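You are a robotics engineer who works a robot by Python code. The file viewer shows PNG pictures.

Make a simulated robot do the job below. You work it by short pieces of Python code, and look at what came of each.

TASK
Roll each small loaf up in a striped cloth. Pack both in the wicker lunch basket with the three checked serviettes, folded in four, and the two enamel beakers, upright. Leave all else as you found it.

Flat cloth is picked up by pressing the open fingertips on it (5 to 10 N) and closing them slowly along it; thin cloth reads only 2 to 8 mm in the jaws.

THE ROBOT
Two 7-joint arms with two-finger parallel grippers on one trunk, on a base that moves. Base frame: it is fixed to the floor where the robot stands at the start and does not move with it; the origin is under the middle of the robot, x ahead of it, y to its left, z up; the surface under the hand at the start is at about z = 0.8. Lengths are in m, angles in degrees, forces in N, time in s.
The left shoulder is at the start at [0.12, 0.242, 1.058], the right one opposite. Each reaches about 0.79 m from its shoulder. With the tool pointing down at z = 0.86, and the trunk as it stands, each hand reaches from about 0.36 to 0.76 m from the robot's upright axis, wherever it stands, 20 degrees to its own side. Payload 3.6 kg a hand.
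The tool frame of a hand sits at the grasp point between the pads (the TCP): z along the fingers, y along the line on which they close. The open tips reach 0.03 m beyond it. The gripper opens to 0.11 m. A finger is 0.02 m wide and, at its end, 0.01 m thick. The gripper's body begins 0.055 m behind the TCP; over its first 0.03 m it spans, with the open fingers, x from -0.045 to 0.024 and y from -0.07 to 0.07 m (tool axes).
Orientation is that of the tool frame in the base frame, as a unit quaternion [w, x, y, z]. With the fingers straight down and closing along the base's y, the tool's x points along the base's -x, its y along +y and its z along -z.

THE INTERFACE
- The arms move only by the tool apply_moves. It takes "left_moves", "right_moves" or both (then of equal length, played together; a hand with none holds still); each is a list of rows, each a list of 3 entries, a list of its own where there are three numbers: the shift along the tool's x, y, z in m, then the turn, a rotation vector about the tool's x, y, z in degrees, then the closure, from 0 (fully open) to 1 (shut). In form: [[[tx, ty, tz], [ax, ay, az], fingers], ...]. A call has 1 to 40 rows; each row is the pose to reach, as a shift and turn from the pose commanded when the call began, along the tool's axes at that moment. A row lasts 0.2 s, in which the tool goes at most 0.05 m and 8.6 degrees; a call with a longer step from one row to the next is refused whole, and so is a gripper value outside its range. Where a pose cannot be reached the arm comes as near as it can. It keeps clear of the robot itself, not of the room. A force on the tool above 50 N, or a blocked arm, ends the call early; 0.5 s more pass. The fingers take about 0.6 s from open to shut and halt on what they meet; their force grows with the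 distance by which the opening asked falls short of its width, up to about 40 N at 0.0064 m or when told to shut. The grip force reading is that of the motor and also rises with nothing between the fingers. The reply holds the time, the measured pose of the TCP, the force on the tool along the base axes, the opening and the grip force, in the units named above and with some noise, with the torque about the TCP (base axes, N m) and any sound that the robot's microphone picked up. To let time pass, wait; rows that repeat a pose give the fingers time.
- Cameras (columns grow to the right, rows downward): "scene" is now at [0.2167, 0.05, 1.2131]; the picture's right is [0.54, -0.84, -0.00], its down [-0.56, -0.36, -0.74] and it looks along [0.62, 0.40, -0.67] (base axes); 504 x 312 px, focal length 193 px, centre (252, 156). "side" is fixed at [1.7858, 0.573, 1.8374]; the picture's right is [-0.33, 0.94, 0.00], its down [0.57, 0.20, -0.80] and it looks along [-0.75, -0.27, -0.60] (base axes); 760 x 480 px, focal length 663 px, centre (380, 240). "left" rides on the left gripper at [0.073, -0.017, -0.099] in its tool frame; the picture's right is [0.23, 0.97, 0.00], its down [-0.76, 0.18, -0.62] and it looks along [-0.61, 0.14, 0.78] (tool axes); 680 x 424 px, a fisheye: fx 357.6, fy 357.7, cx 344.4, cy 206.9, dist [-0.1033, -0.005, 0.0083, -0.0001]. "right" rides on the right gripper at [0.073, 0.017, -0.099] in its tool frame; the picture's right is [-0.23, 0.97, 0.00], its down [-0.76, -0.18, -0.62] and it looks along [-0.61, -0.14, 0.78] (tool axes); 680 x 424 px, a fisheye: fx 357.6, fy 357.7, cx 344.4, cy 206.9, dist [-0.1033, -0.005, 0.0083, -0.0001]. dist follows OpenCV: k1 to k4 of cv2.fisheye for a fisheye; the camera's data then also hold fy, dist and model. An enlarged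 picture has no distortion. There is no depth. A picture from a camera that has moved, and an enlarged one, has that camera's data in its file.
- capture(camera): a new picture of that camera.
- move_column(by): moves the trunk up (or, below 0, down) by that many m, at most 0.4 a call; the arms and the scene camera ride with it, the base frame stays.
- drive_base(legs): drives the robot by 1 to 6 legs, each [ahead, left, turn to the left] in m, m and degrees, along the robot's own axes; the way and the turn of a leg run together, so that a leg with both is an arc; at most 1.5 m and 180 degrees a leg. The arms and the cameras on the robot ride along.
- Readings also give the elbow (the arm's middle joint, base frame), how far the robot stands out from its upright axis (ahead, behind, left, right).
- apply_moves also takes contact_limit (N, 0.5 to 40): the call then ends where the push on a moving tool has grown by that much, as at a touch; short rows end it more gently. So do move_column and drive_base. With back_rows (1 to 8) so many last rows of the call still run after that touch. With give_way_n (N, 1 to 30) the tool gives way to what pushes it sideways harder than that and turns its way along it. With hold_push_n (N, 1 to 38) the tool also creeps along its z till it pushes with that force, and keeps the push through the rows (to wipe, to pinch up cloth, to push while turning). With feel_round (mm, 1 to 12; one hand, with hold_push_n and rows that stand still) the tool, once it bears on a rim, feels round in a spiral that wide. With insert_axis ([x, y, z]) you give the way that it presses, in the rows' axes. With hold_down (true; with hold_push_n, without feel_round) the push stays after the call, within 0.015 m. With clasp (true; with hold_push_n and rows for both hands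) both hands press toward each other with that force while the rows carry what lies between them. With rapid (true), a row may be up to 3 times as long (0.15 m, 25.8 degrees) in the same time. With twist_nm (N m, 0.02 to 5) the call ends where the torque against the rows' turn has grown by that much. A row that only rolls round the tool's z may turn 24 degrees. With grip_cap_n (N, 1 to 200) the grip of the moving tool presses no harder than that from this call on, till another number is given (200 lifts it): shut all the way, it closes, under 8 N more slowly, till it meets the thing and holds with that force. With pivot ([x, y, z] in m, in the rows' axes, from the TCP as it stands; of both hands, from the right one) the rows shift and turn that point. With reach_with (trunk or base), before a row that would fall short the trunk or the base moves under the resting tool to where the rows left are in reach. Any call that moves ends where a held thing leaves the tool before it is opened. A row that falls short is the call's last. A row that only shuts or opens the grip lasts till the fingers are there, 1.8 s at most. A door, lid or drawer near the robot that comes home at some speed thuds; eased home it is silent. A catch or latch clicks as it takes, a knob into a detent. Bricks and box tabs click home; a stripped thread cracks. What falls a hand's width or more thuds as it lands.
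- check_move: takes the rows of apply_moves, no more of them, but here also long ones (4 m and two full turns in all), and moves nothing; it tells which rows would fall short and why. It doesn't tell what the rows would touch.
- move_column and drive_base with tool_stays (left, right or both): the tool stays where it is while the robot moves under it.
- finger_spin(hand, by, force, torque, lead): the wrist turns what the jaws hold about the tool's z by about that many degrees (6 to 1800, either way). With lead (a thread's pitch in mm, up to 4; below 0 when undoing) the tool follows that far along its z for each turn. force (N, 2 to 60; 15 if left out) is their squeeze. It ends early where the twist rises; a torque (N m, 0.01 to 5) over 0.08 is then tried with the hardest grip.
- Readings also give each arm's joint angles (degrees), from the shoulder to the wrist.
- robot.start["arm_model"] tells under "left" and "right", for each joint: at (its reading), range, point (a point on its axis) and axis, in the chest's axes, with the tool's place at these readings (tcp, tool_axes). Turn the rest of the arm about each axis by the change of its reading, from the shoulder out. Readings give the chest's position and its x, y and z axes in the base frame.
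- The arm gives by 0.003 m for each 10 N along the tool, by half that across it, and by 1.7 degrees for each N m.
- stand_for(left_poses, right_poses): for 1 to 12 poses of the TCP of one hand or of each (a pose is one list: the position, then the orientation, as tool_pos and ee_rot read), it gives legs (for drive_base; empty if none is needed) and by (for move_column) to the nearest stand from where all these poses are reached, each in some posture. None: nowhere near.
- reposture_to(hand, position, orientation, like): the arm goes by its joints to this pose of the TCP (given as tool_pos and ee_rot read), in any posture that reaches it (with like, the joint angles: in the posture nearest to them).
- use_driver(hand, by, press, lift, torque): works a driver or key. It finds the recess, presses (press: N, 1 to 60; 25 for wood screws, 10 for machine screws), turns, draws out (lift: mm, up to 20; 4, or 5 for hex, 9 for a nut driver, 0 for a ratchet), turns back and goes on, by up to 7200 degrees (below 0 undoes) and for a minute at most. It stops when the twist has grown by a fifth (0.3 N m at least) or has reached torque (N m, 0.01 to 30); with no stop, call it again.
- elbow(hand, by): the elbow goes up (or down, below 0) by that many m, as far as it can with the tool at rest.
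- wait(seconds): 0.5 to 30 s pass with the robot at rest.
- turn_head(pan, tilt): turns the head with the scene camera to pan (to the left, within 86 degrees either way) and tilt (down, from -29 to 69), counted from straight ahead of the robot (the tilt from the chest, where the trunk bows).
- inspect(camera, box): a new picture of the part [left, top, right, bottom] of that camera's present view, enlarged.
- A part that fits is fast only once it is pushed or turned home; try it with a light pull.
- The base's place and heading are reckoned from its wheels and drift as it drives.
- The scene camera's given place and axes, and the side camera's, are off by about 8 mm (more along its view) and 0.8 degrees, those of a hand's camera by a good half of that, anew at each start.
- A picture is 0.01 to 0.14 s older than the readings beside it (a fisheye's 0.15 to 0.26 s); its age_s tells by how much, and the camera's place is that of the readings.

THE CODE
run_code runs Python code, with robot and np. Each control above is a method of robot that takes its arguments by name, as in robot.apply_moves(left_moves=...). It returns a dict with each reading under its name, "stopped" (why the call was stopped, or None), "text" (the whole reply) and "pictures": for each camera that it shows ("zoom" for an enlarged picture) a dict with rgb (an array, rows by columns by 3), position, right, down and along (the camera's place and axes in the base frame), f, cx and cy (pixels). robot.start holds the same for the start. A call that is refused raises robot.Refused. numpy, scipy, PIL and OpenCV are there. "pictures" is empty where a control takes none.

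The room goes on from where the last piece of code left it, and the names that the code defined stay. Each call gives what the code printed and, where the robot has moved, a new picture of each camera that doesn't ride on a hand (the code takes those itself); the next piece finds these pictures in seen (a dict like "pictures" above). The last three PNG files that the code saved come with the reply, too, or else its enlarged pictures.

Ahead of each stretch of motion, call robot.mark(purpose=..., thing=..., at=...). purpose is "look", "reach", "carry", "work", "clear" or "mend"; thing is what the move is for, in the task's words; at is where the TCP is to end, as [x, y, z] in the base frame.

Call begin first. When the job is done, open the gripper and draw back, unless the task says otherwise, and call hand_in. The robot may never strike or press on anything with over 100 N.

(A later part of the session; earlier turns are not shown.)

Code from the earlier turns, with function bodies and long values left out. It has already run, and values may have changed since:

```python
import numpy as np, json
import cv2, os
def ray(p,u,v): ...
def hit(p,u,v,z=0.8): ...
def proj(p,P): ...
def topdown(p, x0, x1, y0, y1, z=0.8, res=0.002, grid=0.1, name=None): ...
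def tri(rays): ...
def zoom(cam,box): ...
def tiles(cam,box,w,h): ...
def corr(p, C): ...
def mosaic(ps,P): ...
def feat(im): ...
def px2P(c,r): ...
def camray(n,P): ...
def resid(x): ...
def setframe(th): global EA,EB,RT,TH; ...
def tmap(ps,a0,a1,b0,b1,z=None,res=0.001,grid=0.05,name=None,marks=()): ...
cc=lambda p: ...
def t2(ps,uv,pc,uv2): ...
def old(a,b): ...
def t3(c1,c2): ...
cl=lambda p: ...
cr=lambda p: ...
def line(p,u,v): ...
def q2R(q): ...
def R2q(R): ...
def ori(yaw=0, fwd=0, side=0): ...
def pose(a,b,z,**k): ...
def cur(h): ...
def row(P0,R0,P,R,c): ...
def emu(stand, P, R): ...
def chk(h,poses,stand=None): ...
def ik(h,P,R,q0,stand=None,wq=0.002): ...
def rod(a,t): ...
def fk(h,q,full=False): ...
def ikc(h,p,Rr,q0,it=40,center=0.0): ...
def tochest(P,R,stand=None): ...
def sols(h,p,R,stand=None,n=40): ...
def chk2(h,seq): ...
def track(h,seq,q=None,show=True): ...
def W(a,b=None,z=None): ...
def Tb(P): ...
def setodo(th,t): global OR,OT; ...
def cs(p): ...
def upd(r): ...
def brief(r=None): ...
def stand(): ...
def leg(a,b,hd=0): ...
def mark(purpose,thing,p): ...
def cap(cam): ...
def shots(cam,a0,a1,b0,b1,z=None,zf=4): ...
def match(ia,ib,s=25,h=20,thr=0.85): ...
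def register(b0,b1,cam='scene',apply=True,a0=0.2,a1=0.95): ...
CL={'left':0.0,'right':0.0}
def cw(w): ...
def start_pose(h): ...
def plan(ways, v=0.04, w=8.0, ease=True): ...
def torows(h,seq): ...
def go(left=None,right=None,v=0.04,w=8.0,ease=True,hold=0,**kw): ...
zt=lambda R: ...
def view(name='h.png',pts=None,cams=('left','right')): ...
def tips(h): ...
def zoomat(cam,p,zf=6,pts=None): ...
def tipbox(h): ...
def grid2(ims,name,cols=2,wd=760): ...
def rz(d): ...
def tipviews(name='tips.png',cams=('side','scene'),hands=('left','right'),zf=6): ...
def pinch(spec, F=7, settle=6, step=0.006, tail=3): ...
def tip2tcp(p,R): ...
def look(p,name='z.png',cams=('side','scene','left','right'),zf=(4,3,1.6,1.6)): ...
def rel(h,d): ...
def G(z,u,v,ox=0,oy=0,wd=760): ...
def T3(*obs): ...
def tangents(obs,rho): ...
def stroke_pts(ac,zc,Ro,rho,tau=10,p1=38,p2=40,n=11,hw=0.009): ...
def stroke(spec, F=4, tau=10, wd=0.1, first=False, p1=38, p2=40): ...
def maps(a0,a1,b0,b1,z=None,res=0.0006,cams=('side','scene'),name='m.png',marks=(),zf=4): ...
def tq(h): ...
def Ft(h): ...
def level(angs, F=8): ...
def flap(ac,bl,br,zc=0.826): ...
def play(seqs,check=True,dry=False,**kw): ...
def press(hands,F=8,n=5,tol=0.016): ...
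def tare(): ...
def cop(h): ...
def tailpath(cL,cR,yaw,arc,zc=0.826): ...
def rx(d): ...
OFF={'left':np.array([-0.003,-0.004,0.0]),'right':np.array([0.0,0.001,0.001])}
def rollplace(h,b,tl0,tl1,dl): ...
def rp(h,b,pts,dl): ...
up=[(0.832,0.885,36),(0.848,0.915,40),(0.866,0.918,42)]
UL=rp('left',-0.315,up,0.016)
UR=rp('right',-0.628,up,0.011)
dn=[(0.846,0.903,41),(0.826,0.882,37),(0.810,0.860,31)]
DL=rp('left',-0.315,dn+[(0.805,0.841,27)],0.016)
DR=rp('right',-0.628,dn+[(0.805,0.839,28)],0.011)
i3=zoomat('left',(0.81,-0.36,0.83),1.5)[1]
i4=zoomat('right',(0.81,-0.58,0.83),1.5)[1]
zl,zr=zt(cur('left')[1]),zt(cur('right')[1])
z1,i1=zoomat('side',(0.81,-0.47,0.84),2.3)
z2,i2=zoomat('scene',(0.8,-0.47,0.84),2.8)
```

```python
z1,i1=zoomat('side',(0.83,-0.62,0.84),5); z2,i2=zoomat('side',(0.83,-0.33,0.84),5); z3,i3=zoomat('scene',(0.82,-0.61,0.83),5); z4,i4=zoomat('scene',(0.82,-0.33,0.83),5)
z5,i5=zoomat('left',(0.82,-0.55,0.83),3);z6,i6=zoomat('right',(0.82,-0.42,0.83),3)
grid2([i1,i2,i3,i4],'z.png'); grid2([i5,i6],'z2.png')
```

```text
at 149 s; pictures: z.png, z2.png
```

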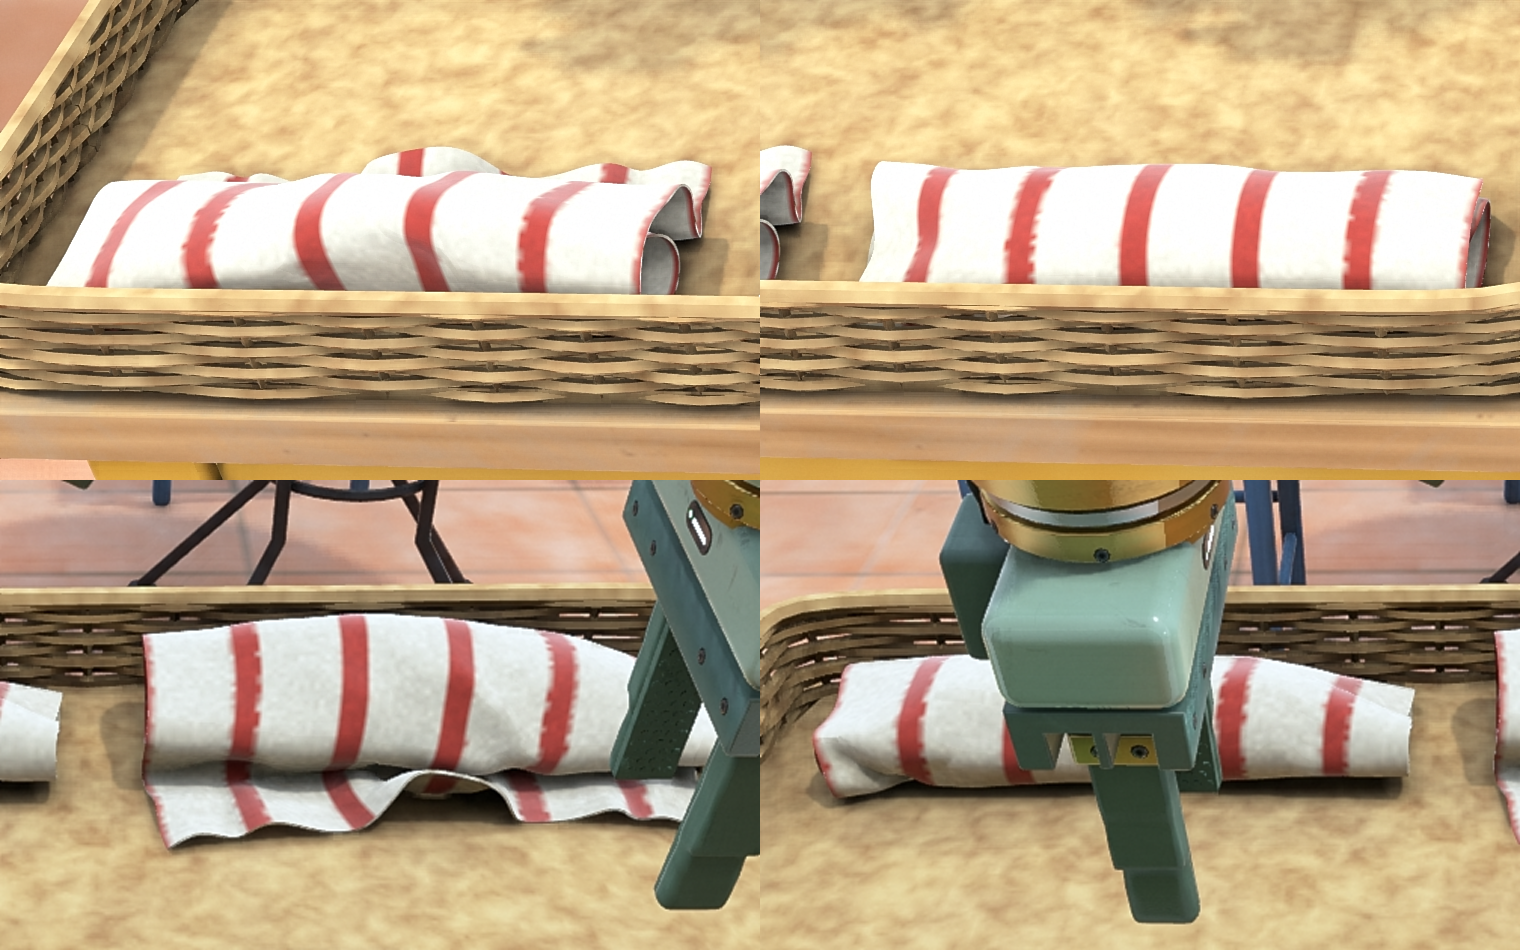

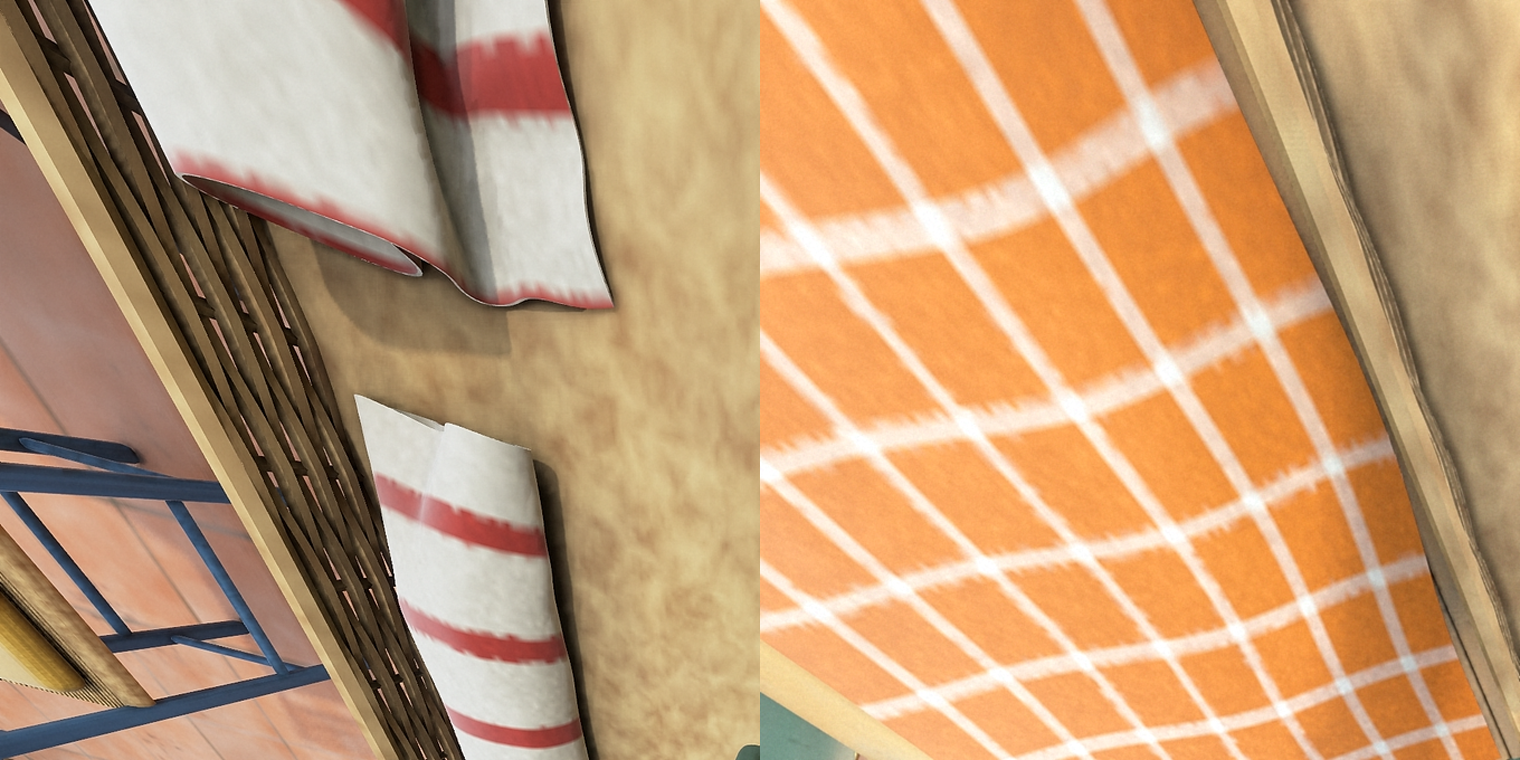

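```python
print('stripe3 top',tangents([(G(z1,350,174),1),(G(z3,460,618,0,480),1)],0.027))
print('stripe2 top',tangents([(G(z1,452,173),1),(G(z3,353,614,0,480),1)],0.027))
print('left roll',tangents([(G(z2,1157,165,760),1),(G(z4,1240,657,760,480),1)],0.027))
for u,v in [(440,768),(350,762),(560,770),(430,795),(170,848),(350,828),(530,820),(145,770)]:
    print((u,v),[np.round(Tb(hit(z3,*G(z3,u,v,0,480)[1:],z)),3) for z in(0.812,0.83)])
print('arch top',T3(G(z1,412,148),G(z3,432,771,0,480)))
print('end top',T3(G(z1,660,200),G(z3,145,635,0,480)), T3(G(z1,690,185),G(z3,146,700,0,480)))
print('floor tex'); 
for z in (0.806,0.809,0.812,0.815):
    A=tmap(shots('side',0.63,0.75,-0.6,-0.42,z=z),0.63,0.75,-0.6,-0.42,z=z,grid=0);B=tmap(shots('scene',0.63,0.75,-0.6,-0.42,z=z),0.63,0.75,-0.6,-0.42,z=z,grid=0)
    print(z,cv2.phaseCorrelate(feat(A),feat(B)))
```

```text
stripe3 top [0.82766354 0.84740858]
stripe2 top [0.82817444 0.84951801]
left roll [0.81121439 0.83618429]
(440, 768) [array([ 0.807, -0.637,  0.812]), array([ 0.781, -0.629,  0.83 ])]
(350, 762) [array([ 0.812, -0.595,  0.812]), array([ 0.786, -0.589,  0.83 ])]
(560, 770) [array([ 0.804, -0.693,  0.812]), array([ 0.779, -0.683,  0.83 ])]
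(430, 795) [array([ 0.785, -0.628,  0.812]), array([ 0.761, -0.621,  0.83 ])]
(170, 848) [array([ 0.747, -0.506,  0.812]), array([ 0.725, -0.504,  0.83 ])]
(350, 828) [array([ 0.761, -0.588,  0.812]), array([ 0.738, -0.582,  0.83 ])]
(530, 820) [array([ 0.766, -0.67 ,  0.812]), array([ 0.743, -0.66 ,  0.83 ])]
(145, 770) [array([ 0.806, -0.497,  0.812]), array([ 0.781, -0.496,  0.83 ])]
arch top (array([ 0.769 , -0.6255,  0.8395]), array([0.0041, 0.0041]))
end top (array([ 0.8302, -0.4943,  0.8695]), array([0.0026, 0.0026])) (array([ 0.8018, -0.4935,  0.8525]), array([0.0033, 0.0033]))
floor tex
0.806 ((2.371765397095629, 4.123778213627929), 0.020709487067328558)
0.809 ((-0.04358372959789847, -3.758005868591553), 0.32675412584234165)
0.812 ((1.5311117630513849, 2.796839235601709), 0.06773660836396395)
0.815 ((-0.5744951578096362, -11.1721292605162), -0.01779281015749331)
at 149 s; pictures: 692_zoom.png, 694_zoom.png, 696_zoom.png
```

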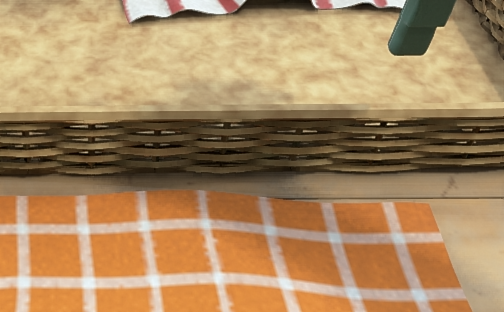

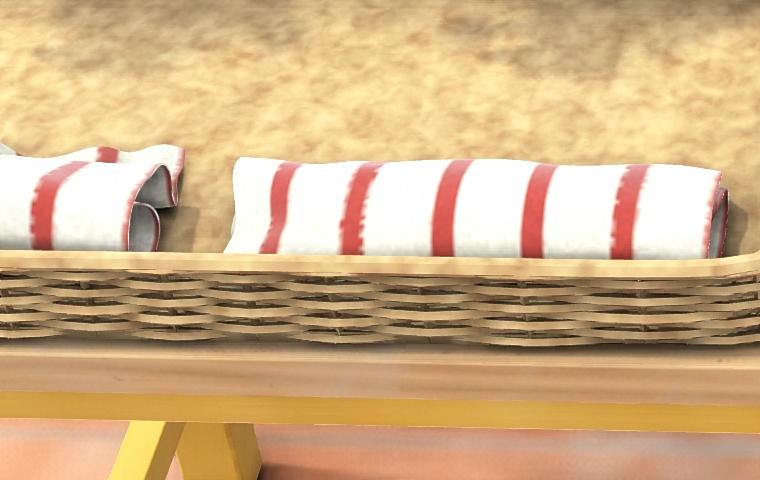

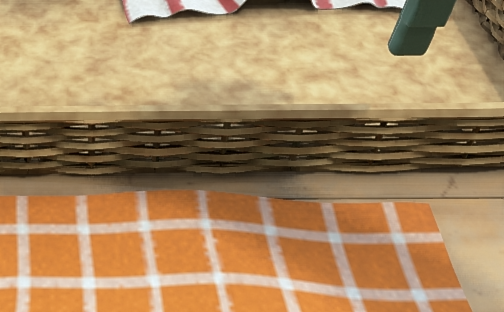

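```python
Rg=ori(-90,28); c=np.array([0.827,-0.630,0.837])
g=lambda dl:c+(dl-0.03)*zt(Rg)-OFF['right']
mark('mend','rolled loaf',g(0.008))
go(right=[(g(-0.05)+[0,0,0.005],Rg,0.078),(g(-0.02),Rg,0.078)],v=[0.04,0.02])
go(right=[(g(0.003),Rg,0.074)],v=0.008,contact_limit=5); brief()
i1=zoomat('right',c,1.6)[1]
go(right=[(g(0.009),Rg,0.05),(g(0.009),Rg,0.0)],grip_cap_n=15,ease=False,hold=2); brief()
i2=zoomat('right',c,1.6)[1]; grid2([i1,i2,zoomat('side',c,5)[1],zoomat('scene',c,5)[1]],'z.png')
```

```text
t 152.6 stopped None
 left [ 0.6206 -0.3789  0.9454] z->[ 0.14  0.   -0.99] x->[-0. -1. -0.] F[ 0.2 -0.2 -0.1] w 0.0492 g 0.1 q[ 123   23 -100   86 -113  101  -59]
 right [ 0.8143 -0.6309  0.8591] z->[ 0.46  0.   -0.89] x->[0. 1. 0.] F[ 0.3 -0.9  0.3] w 0.0750 g 0.1 q[ 106    6 -100   31 -113   70  -81]
t 155.1 stopped None
 left [ 0.6205 -0.3791  0.9455] z->[ 0.14  0.   -0.99] x->[-0. -1. -0.] F[ 0.1 -0.3  0. ] w 0.0492 g 0.1 q[ 123   23 -100   86 -113  101  -59]
 right [ 0.8171 -0.6313  0.8548] z->[ 0.47 -0.   -0.89] x->[-0.  1. -0.] F[ 1.  -0.3  2.9] w 0.0562 g 12.4 q[ 105    5 -100   29 -113   69  -83]
at 155 s; pictures: scene, side, z.png
```

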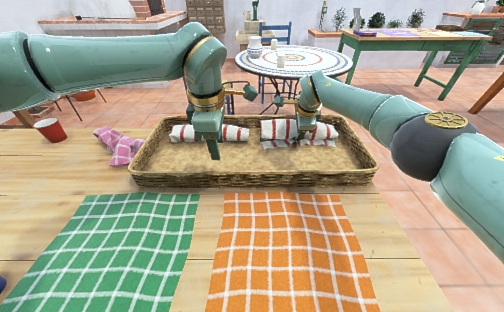

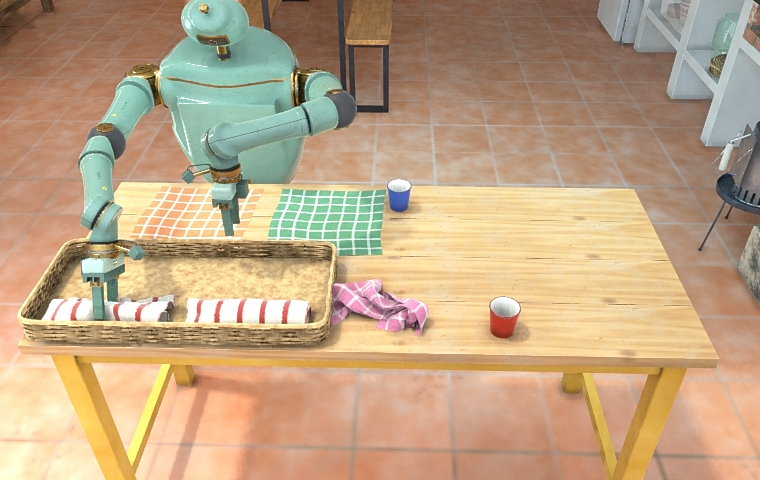

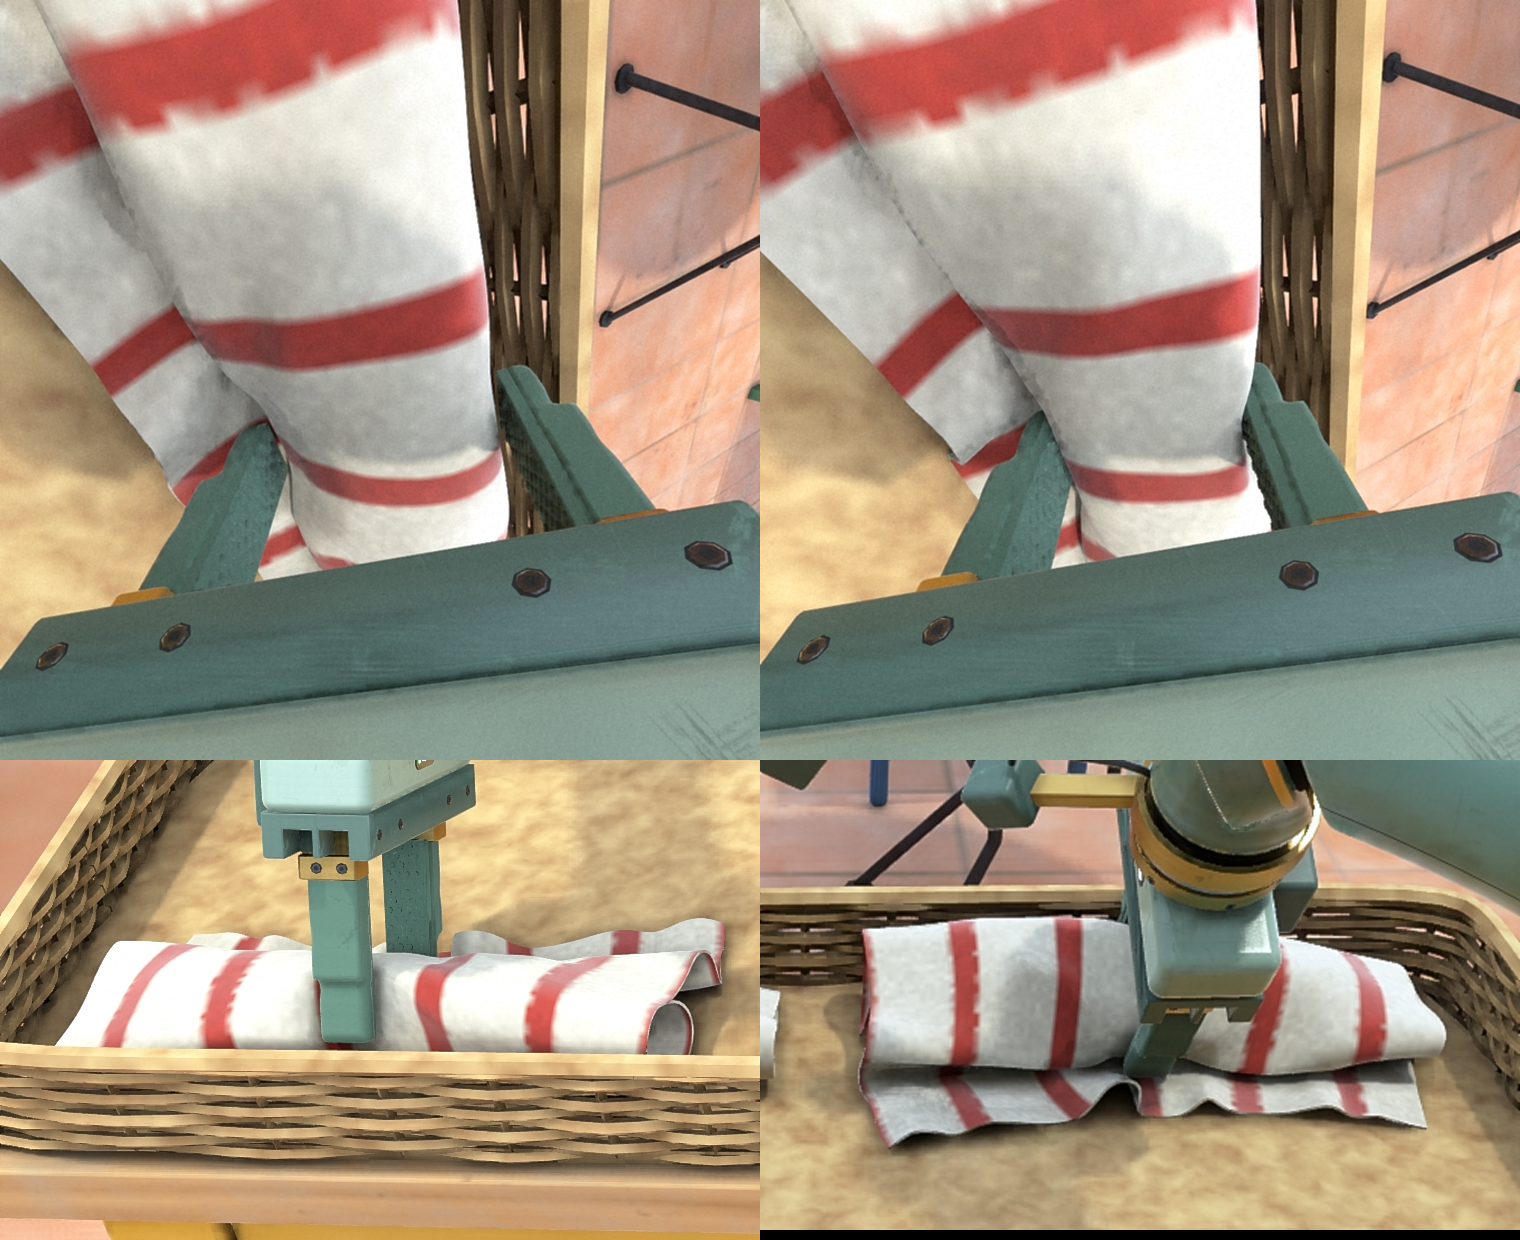

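```python
UR=rp('right',-0.630,[(0.828,0.875,31),(0.845,0.925,39),(0.882,0.948,49)],0.009)
mark('mend','rolled loaf',UR[-1][0])
go(right=UR,v=0.022,hold=2); brief()
z1,i1=zoomat('side',(0.86,-0.63,0.88),4); z2,i2=zoomat('scene',(0.86,-0.63,0.88),4); z3,i3=zoomat('left',(0.86,-0.6,0.88),2.3); grid2([i1,i2,i3],'z.png')
```

```text
t 157.4 stopped None
 left [ 0.6209 -0.3791  0.9453] z->[ 0.14  0.   -0.99] x->[-0. -1. -0.] F[-0.1 -0.3 -0.2] w 0.0492 g 0.0 q[ 123   23 -100   86 -113  101  -59]
 right [ 0.8669 -0.6317  0.9601] z->[ 0.75 -0.   -0.66] x->[0. 1. 0.] F[ 0.7 -0.7 -0.4] w 0.0554 g 11.8 q[ 111    8  -99   34 -121   55  -68]
at 159 s; pictures: scene, side, z.png
```

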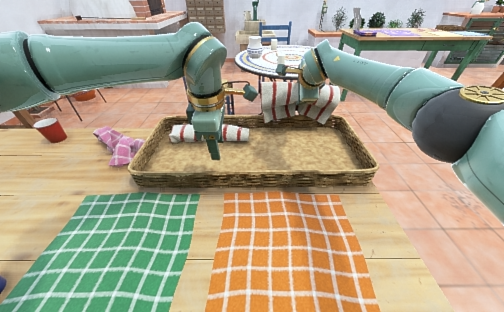

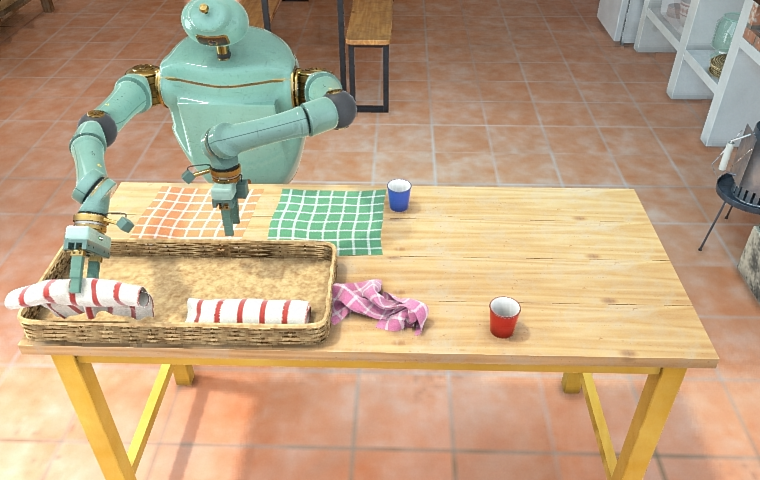

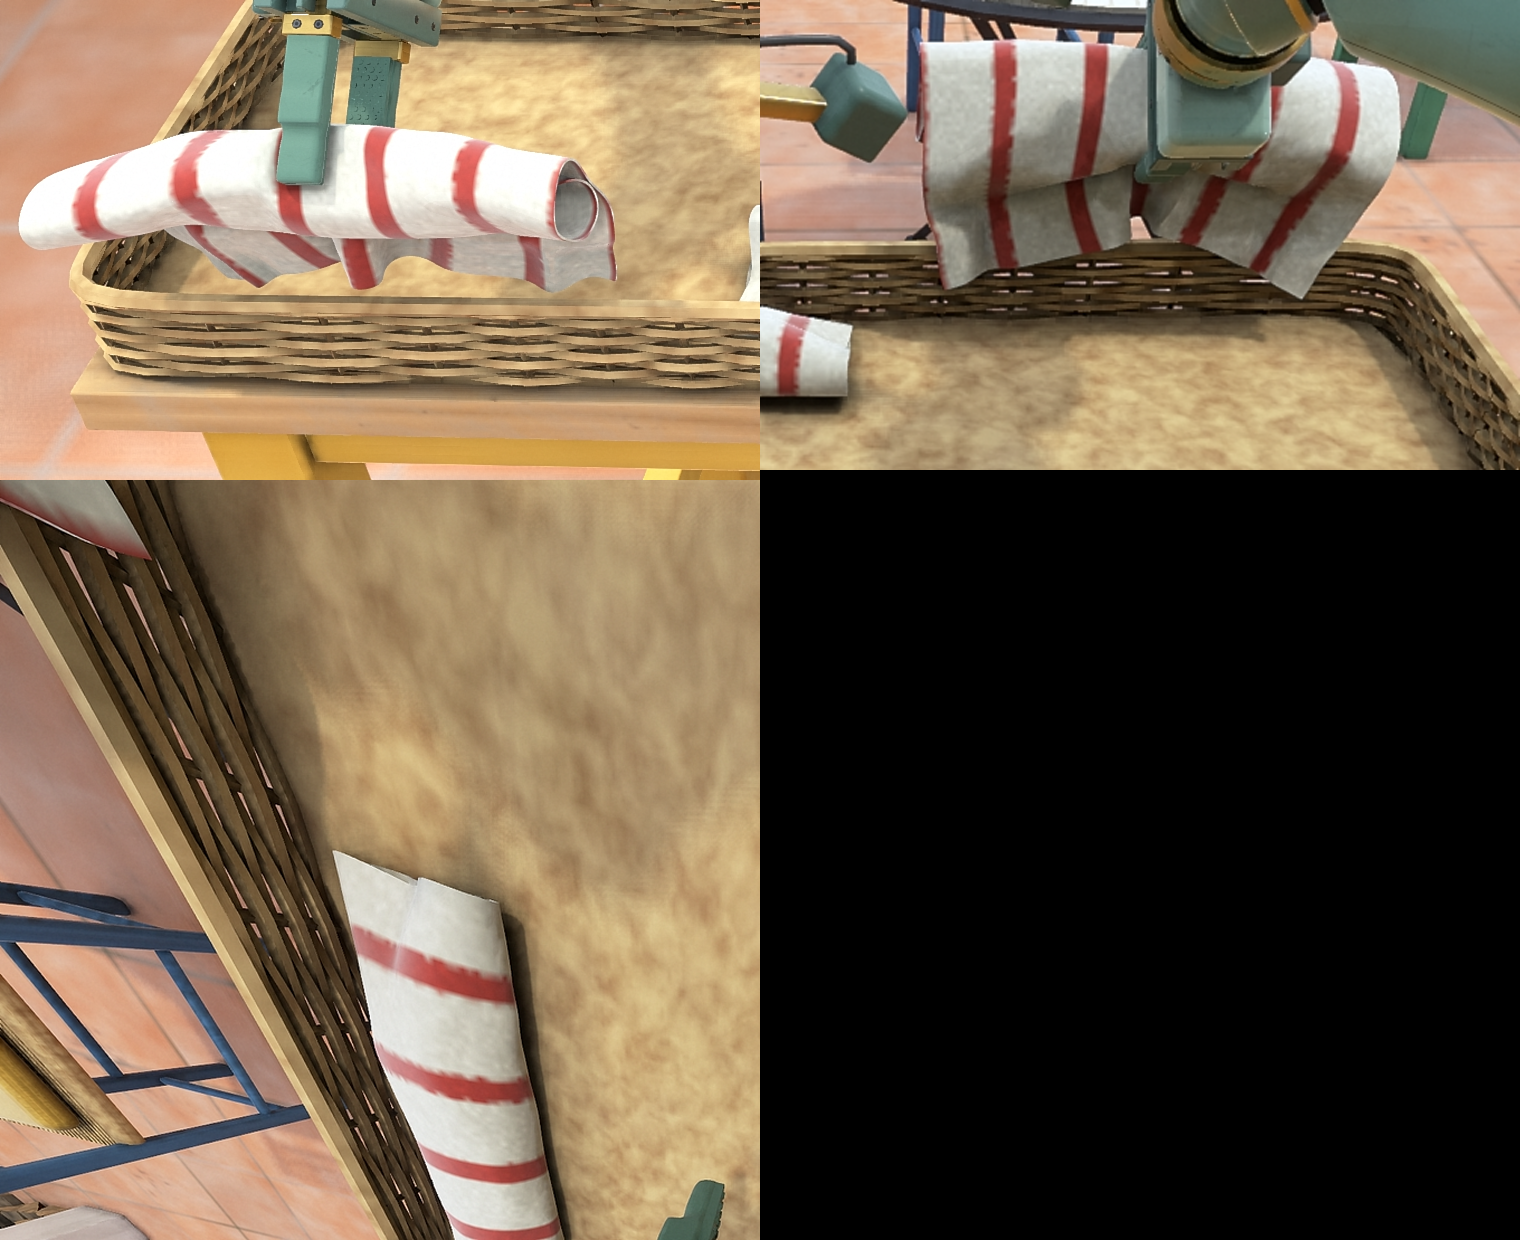

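```python
cl_,_=T3(G(z1,615,279),G(z2,948,290,760)); cr_,_=T3(G(z1,258,288),G(z2,1302,298,760)); print(cl_,cr_,T3(G(z1,362,289),G(z2,1140,216,760)))
```

```text
[ 0.8528 -0.5147  0.8495] [ 0.8504 -0.7212  0.8397] (array([ 0.8912, -0.6316,  0.8768]), array([0.0021, 0.0021]))
at 159 s; pictures: none, as the robot has not moved
```

```python
DR=rp('right',-0.630,[(0.867,0.93,48),(0.856,0.91,45),(0.832,0.883,39),(0.808,0.858,31),(0.802,0.838,28)],0.009)
mark('carry','rolled loaf',DR[-1][0])
go(right=DR[:4],v=0.014)
go(right=DR[4:],v=0.006,contact_limit=4); brief()
i1=zoomat('right',(0.8,-0.6,0.83),1.6)[1]; i2=zoomat('scene',(0.8,-0.63,0.83),5)[1]; i3=zoomat('left',(0.8,-0.53,0.83),2.3)[1]; i4=zoomat('side',(0.8,-0.63,0.83),5)[1]
grid2([i2,i4,i1,i3],'z.png')
```

```text
STOP stopped in row 5 (right hand): the force on the tool changed by as much as was asked; the commanded pose now lies on the row's line, as far along as the tool got
note: ["stopped in row 5 (right hand): the force on the tool changed by as much as was asked; the commanded pose now lies on the row's line, as far along as the tool got"]
t 163.1 stopped stopped in row 5 (right hand): the force on the tool changed by as much as was asked; the commanded pose now lies on the row's line, as far along as the tool got
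 left [ 0.6206 -0.3792  0.9453] z->[ 0.14  0.   -0.99] x->[-0. -1. -0.] F[-0.1 -0.4 -0.1] w 0.0492 g 0.1 q[ 123   23 -100   86 -113  101  -59]
 right [ 0.7925 -0.6309  0.8575] z->[ 0.47 -0.   -0.88] x->[ 0.  1. -0.] F[ 0.6 -0.9  1.2] w 0.0560 g 14.5 q[ 108   14 -103   48 -116   69  -70]
at 163 s; pictures: scene, side, z.png
```

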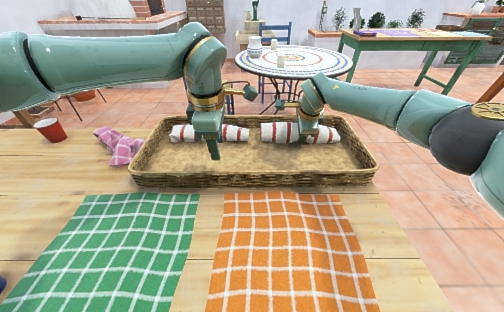

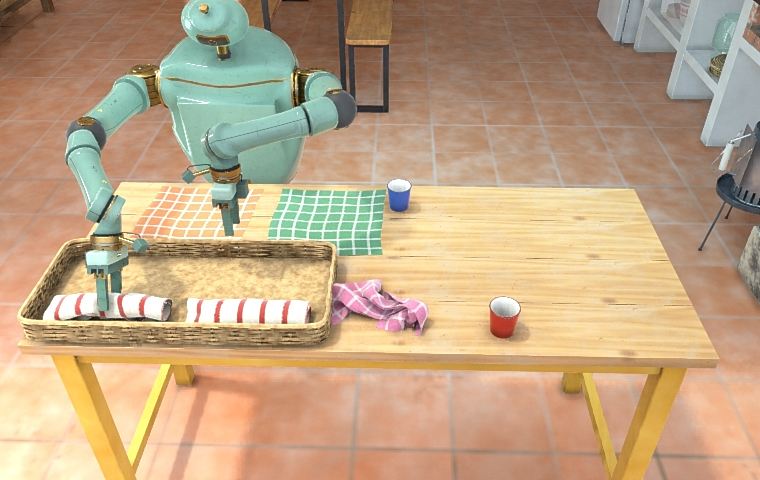

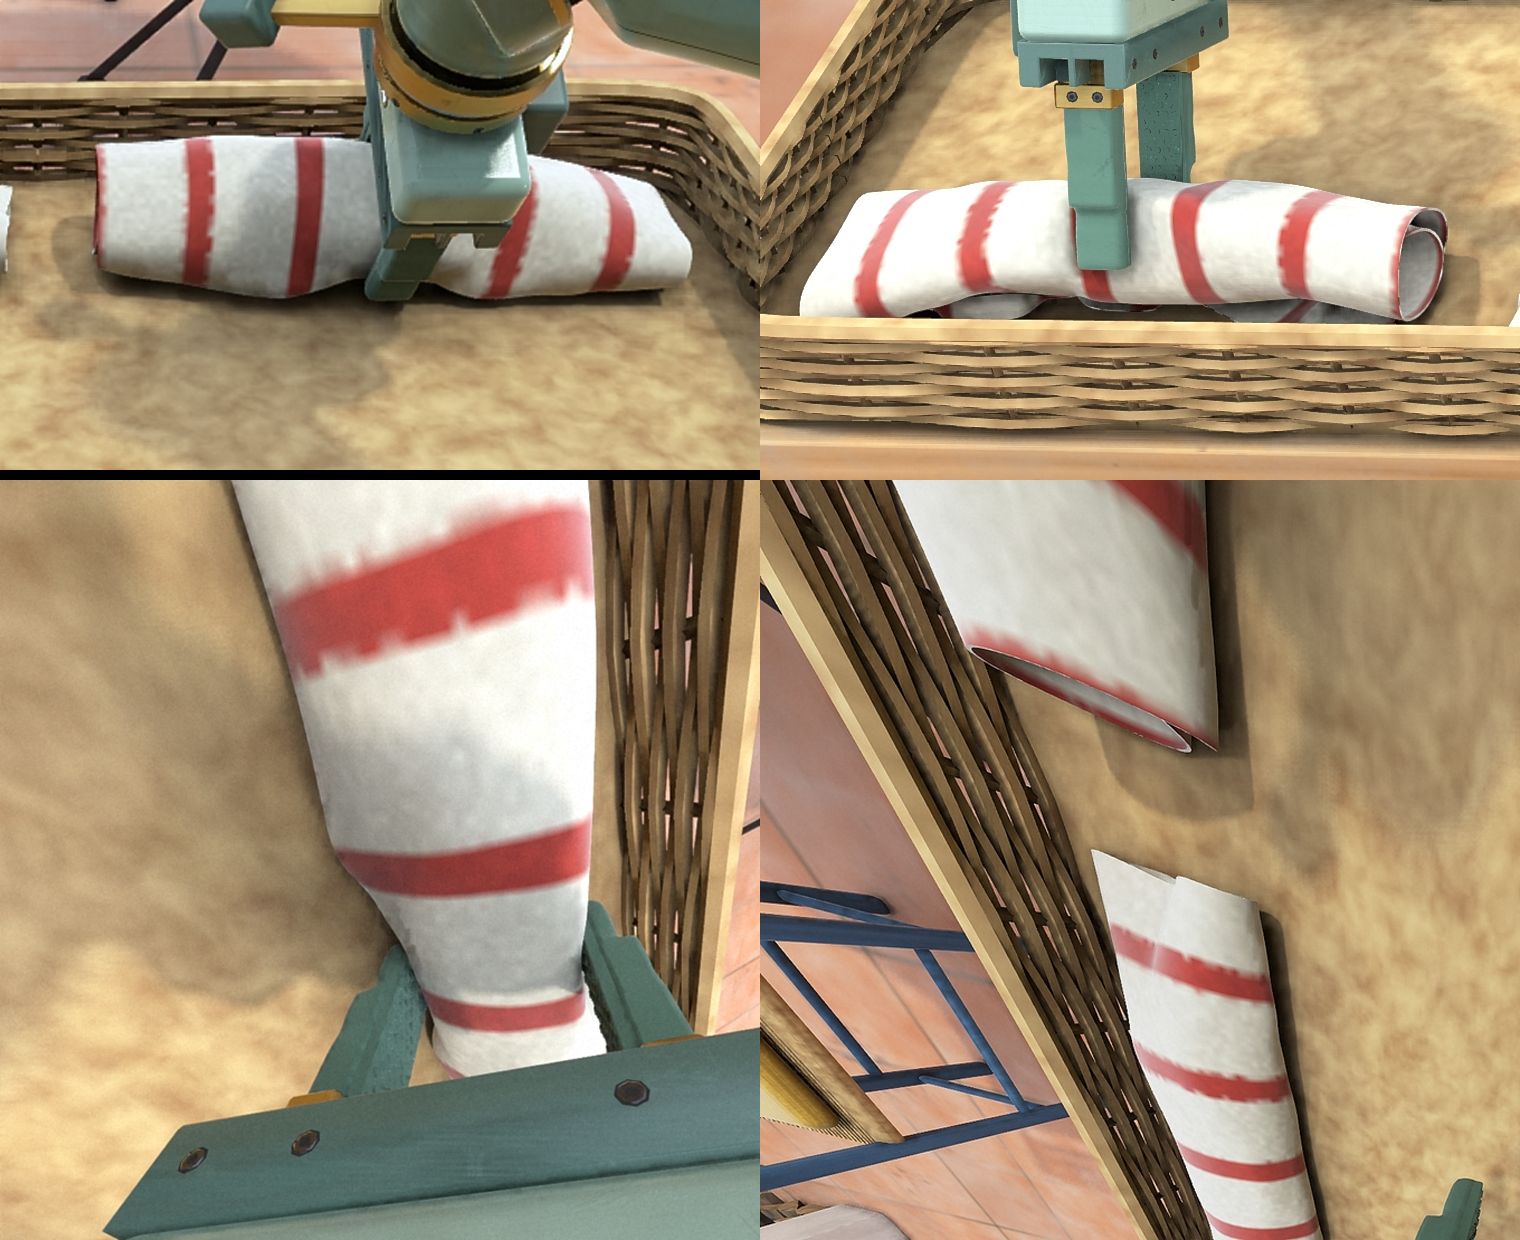

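```python
mark('clear','rolled loaf',(0.66,-0.65,0.95))
go(right=[(rel('right',(0.001,0,0.003)),None,0.072)],ease=False,hold=2)
zr=zt(cur('right')[1])
RL=rz(-1.5)@ori(90);RR=rz(-1.5)@ori(-90)
qL=np.array([0.422,-0.417,0.839]);qR=np.array([0.4155,-0.668,0.839])
OFF={'left':np.array([-0.002,-0.003,0.0]),'right':np.array([0.0,0.001,0.001])}
mark('reach','orange checked serviette',qR)
go(left=[(None,None,None),((0.58,-0.39,0.94),RL,0.04),(qL-OFF['left']+[0.03,0,0.055],RL,0.04),(qL-OFF['left'],RL,0.04)],right=[(rel('right',-0.055*zr),None,None),((0.60,-0.66,0.94),ori(-90,6),0.04),(qR-OFF['right']+[0.03,0,0.055],RR,0.04),(qR-OFF['right'],RR,0.04)],v=[0.02,0.04,0.04,0.02],grip_cap_n=200); brief()
zz=tipviews(cams=('side','scene'))
grid2([zoomat('side',(0.81,-0.47,0.84),2.3)[1],zoomat('scene',(0.8,-0.47,0.84),2.8)[1]],'z.png')
```

```text
t 167.6 stopped None
 left [ 0.4241 -0.4123  0.8397] z->[-0. -0. -1.] x->[-0.03 -1.    0.  ] F[ 0.  -0.3  0.1] w 0.0392 g 0.1 q[ 111   25 -100  124 -120   96  -22]
 right [ 0.4153 -0.6698  0.836 ] z->[ 0. -0. -1.] x->[ 0.02  1.   -0.  ] F[ 0.2 -0.3  0.2] w 0.0397 g 0.0 q[ 118   52 -110  136 -121   92  -34]
at 168 s; pictures: scene, side, tips.png, z.png
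```

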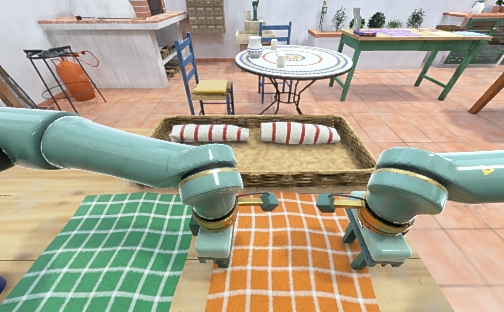

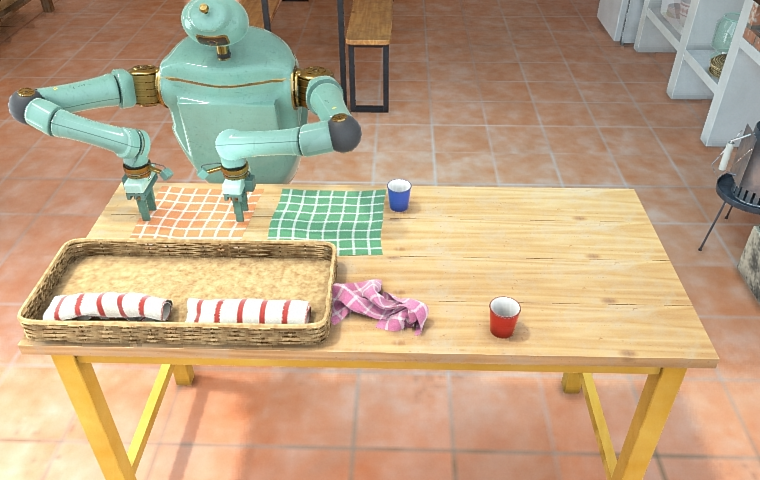

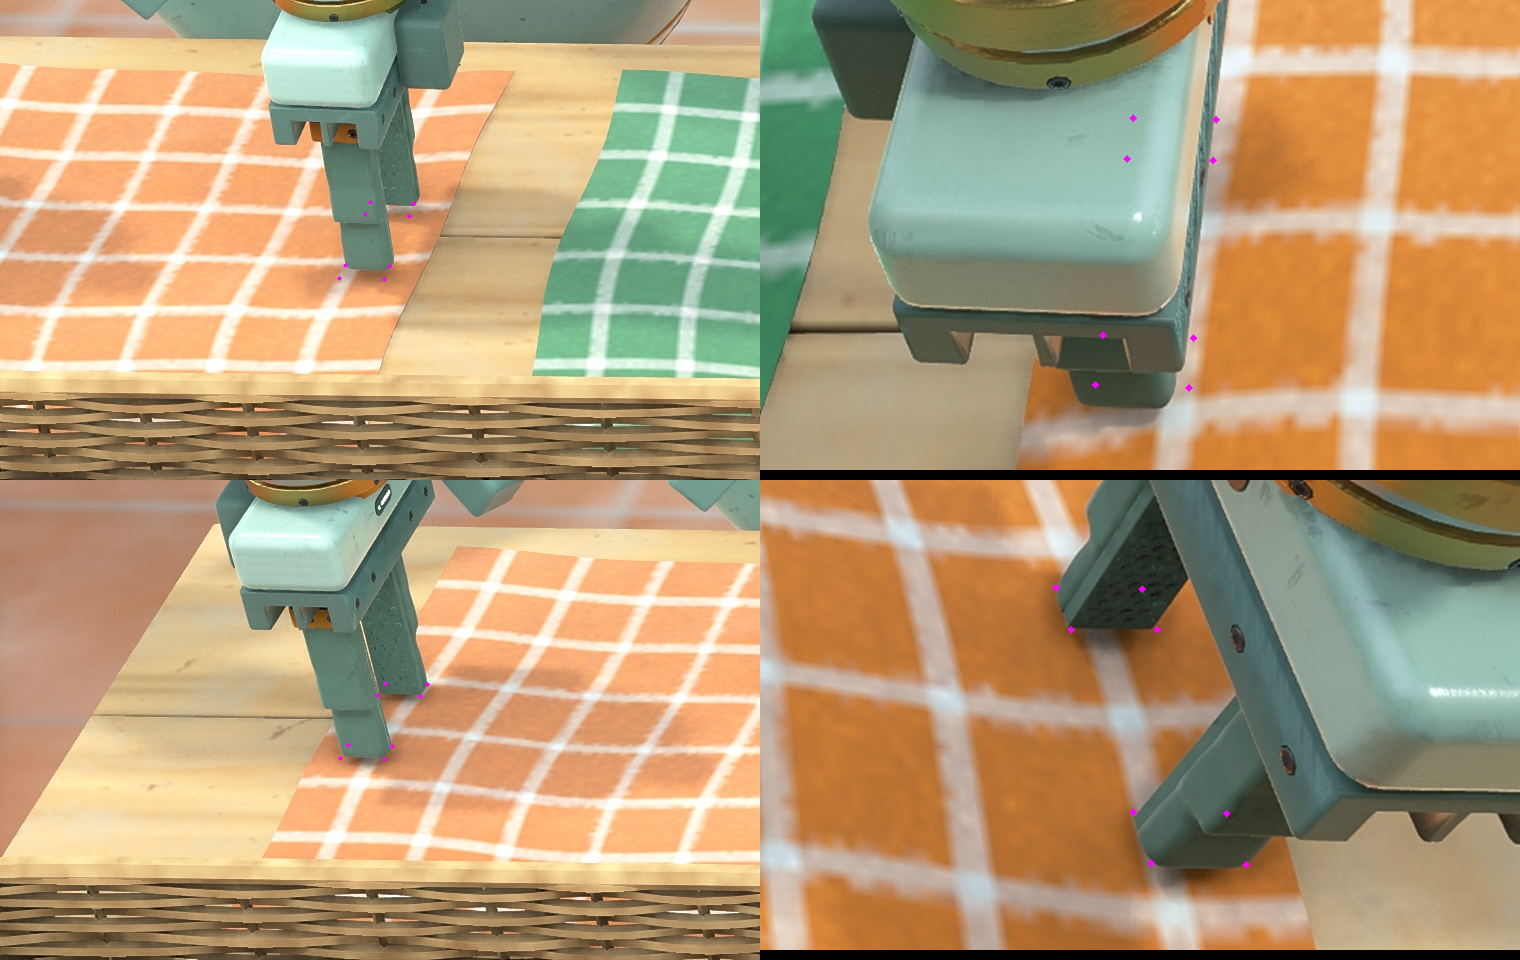

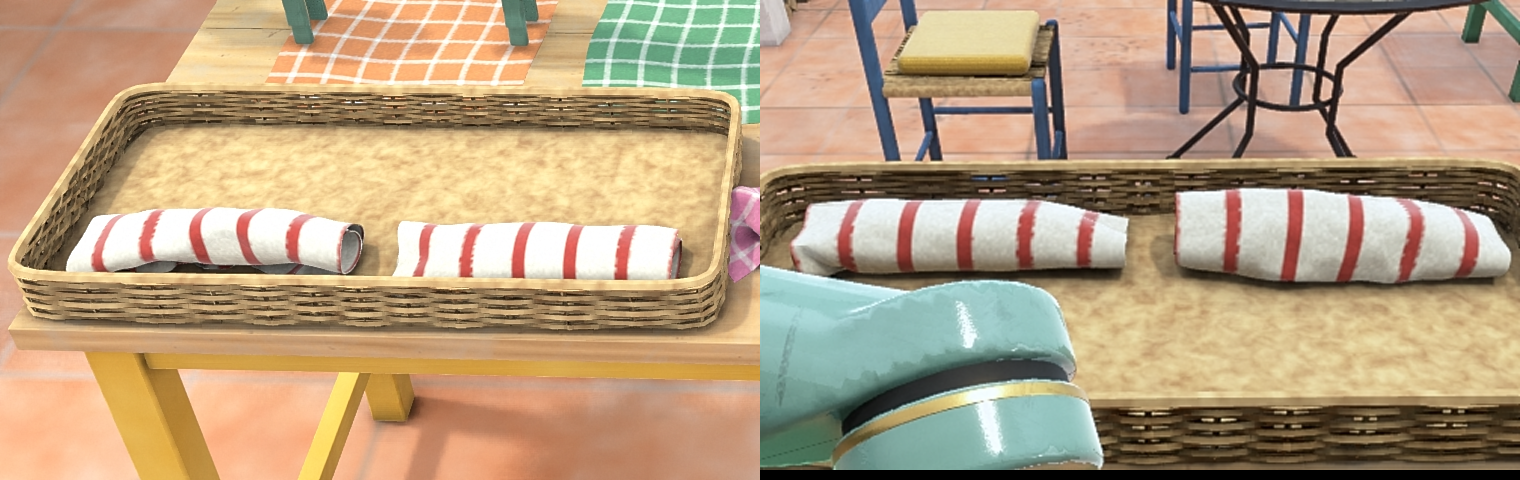

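```python
tare(); OFF['left']=np.array([-0.006,-0.001,0.0])
mark('work','orange checked serviette',(0.4155,-0.668,0.833))
def press(hands,F=8,n=5,tol=0.016,shift=None):
    shift=shift or {}
    play({h:[(start_pose(h)[0]+RT@np.array(shift.get(h,(0,0,0.))),start_pose(h)[1],CL[h])]*n for h in hands},hold_push_n=F)
    step={h:0.8 for h in hands};prev={h:0 for h in hands}
    print('cop',{h:(round(cop(h),4),np.round(Ft(h),1),np.round(zt(cur(h)[1]),3)) for h in hands})
    for it in range(5):
        an={}
        for h in hands:
            c=cop(h); half=0.055*(1-CL[h])+0.005
            if abs(c)>tol*half/0.027:
                if prev[h]*c<0: step[h]*=0.5
                an[h]=np.sign(c)*step[h]*(1 if abs(c)>0.8*half else 0.6); prev[h]=c
        if not an: return True
        if it<4: level(an,F)
    return False
ok=press(['left','right'],shift={'left':(0.0045,-0.002,0)}); print(ok)
if ok:
    pinch({'left':(rel('left',(0,0,0)),(0,0,0)),'right':(rel('right',(0,0,0)),(0,0,0))},F=8,settle=1); brief()
look((0.42,-0.54,0.81),zf=(4,1.8,1.6,1.6))
```

```text
tare {'left': (array([ 0.1, -0.3,  0.1]), array([0.04, 0.02, 0.01])), 'right': (array([ 0.3, -0.2,  0.2]), array([0.03, 0.03, 0.  ]))}
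cop {'left': (-0.0309, array([-1.2,  0.8,  9.3]), array([ 0.007, -0.003, -1.   ])), 'right': (-0.0057, array([-0.2, -1.1,  7.5]), array([ 0.004, -0.002, -1.   ]))}
{'left': (-0.0158, array([-0.6,  0.1,  6.4]), array([ 0.016, -0.001, -1.   ]))}
{'left': (0.0088, array([1.8, 0.9, 9.5]), array([ 0.019,  0.001, -1.   ]))}
True
t 178.9 stopped None
 left [ 0.4274 -0.4144  0.8327] z->[ 0.02  0.   -1.  ] x->[-0.03 -1.   -0.  ] F[-0.7 -0.2  6.2] w 0.0022 g 8.9 q[ 111   24 -102  123 -122   96  -21]
 right [ 0.4149 -0.6693  0.8328] z->[ 0. -0. -1.] x->[ 0.02  1.   -0.  ] F[-0.7 -0.7  7. ] w 0.0022 g 11.9 q[ 117   52 -110  136 -121   92  -34]
at 179 s; pictures: scene, side, z.png
```

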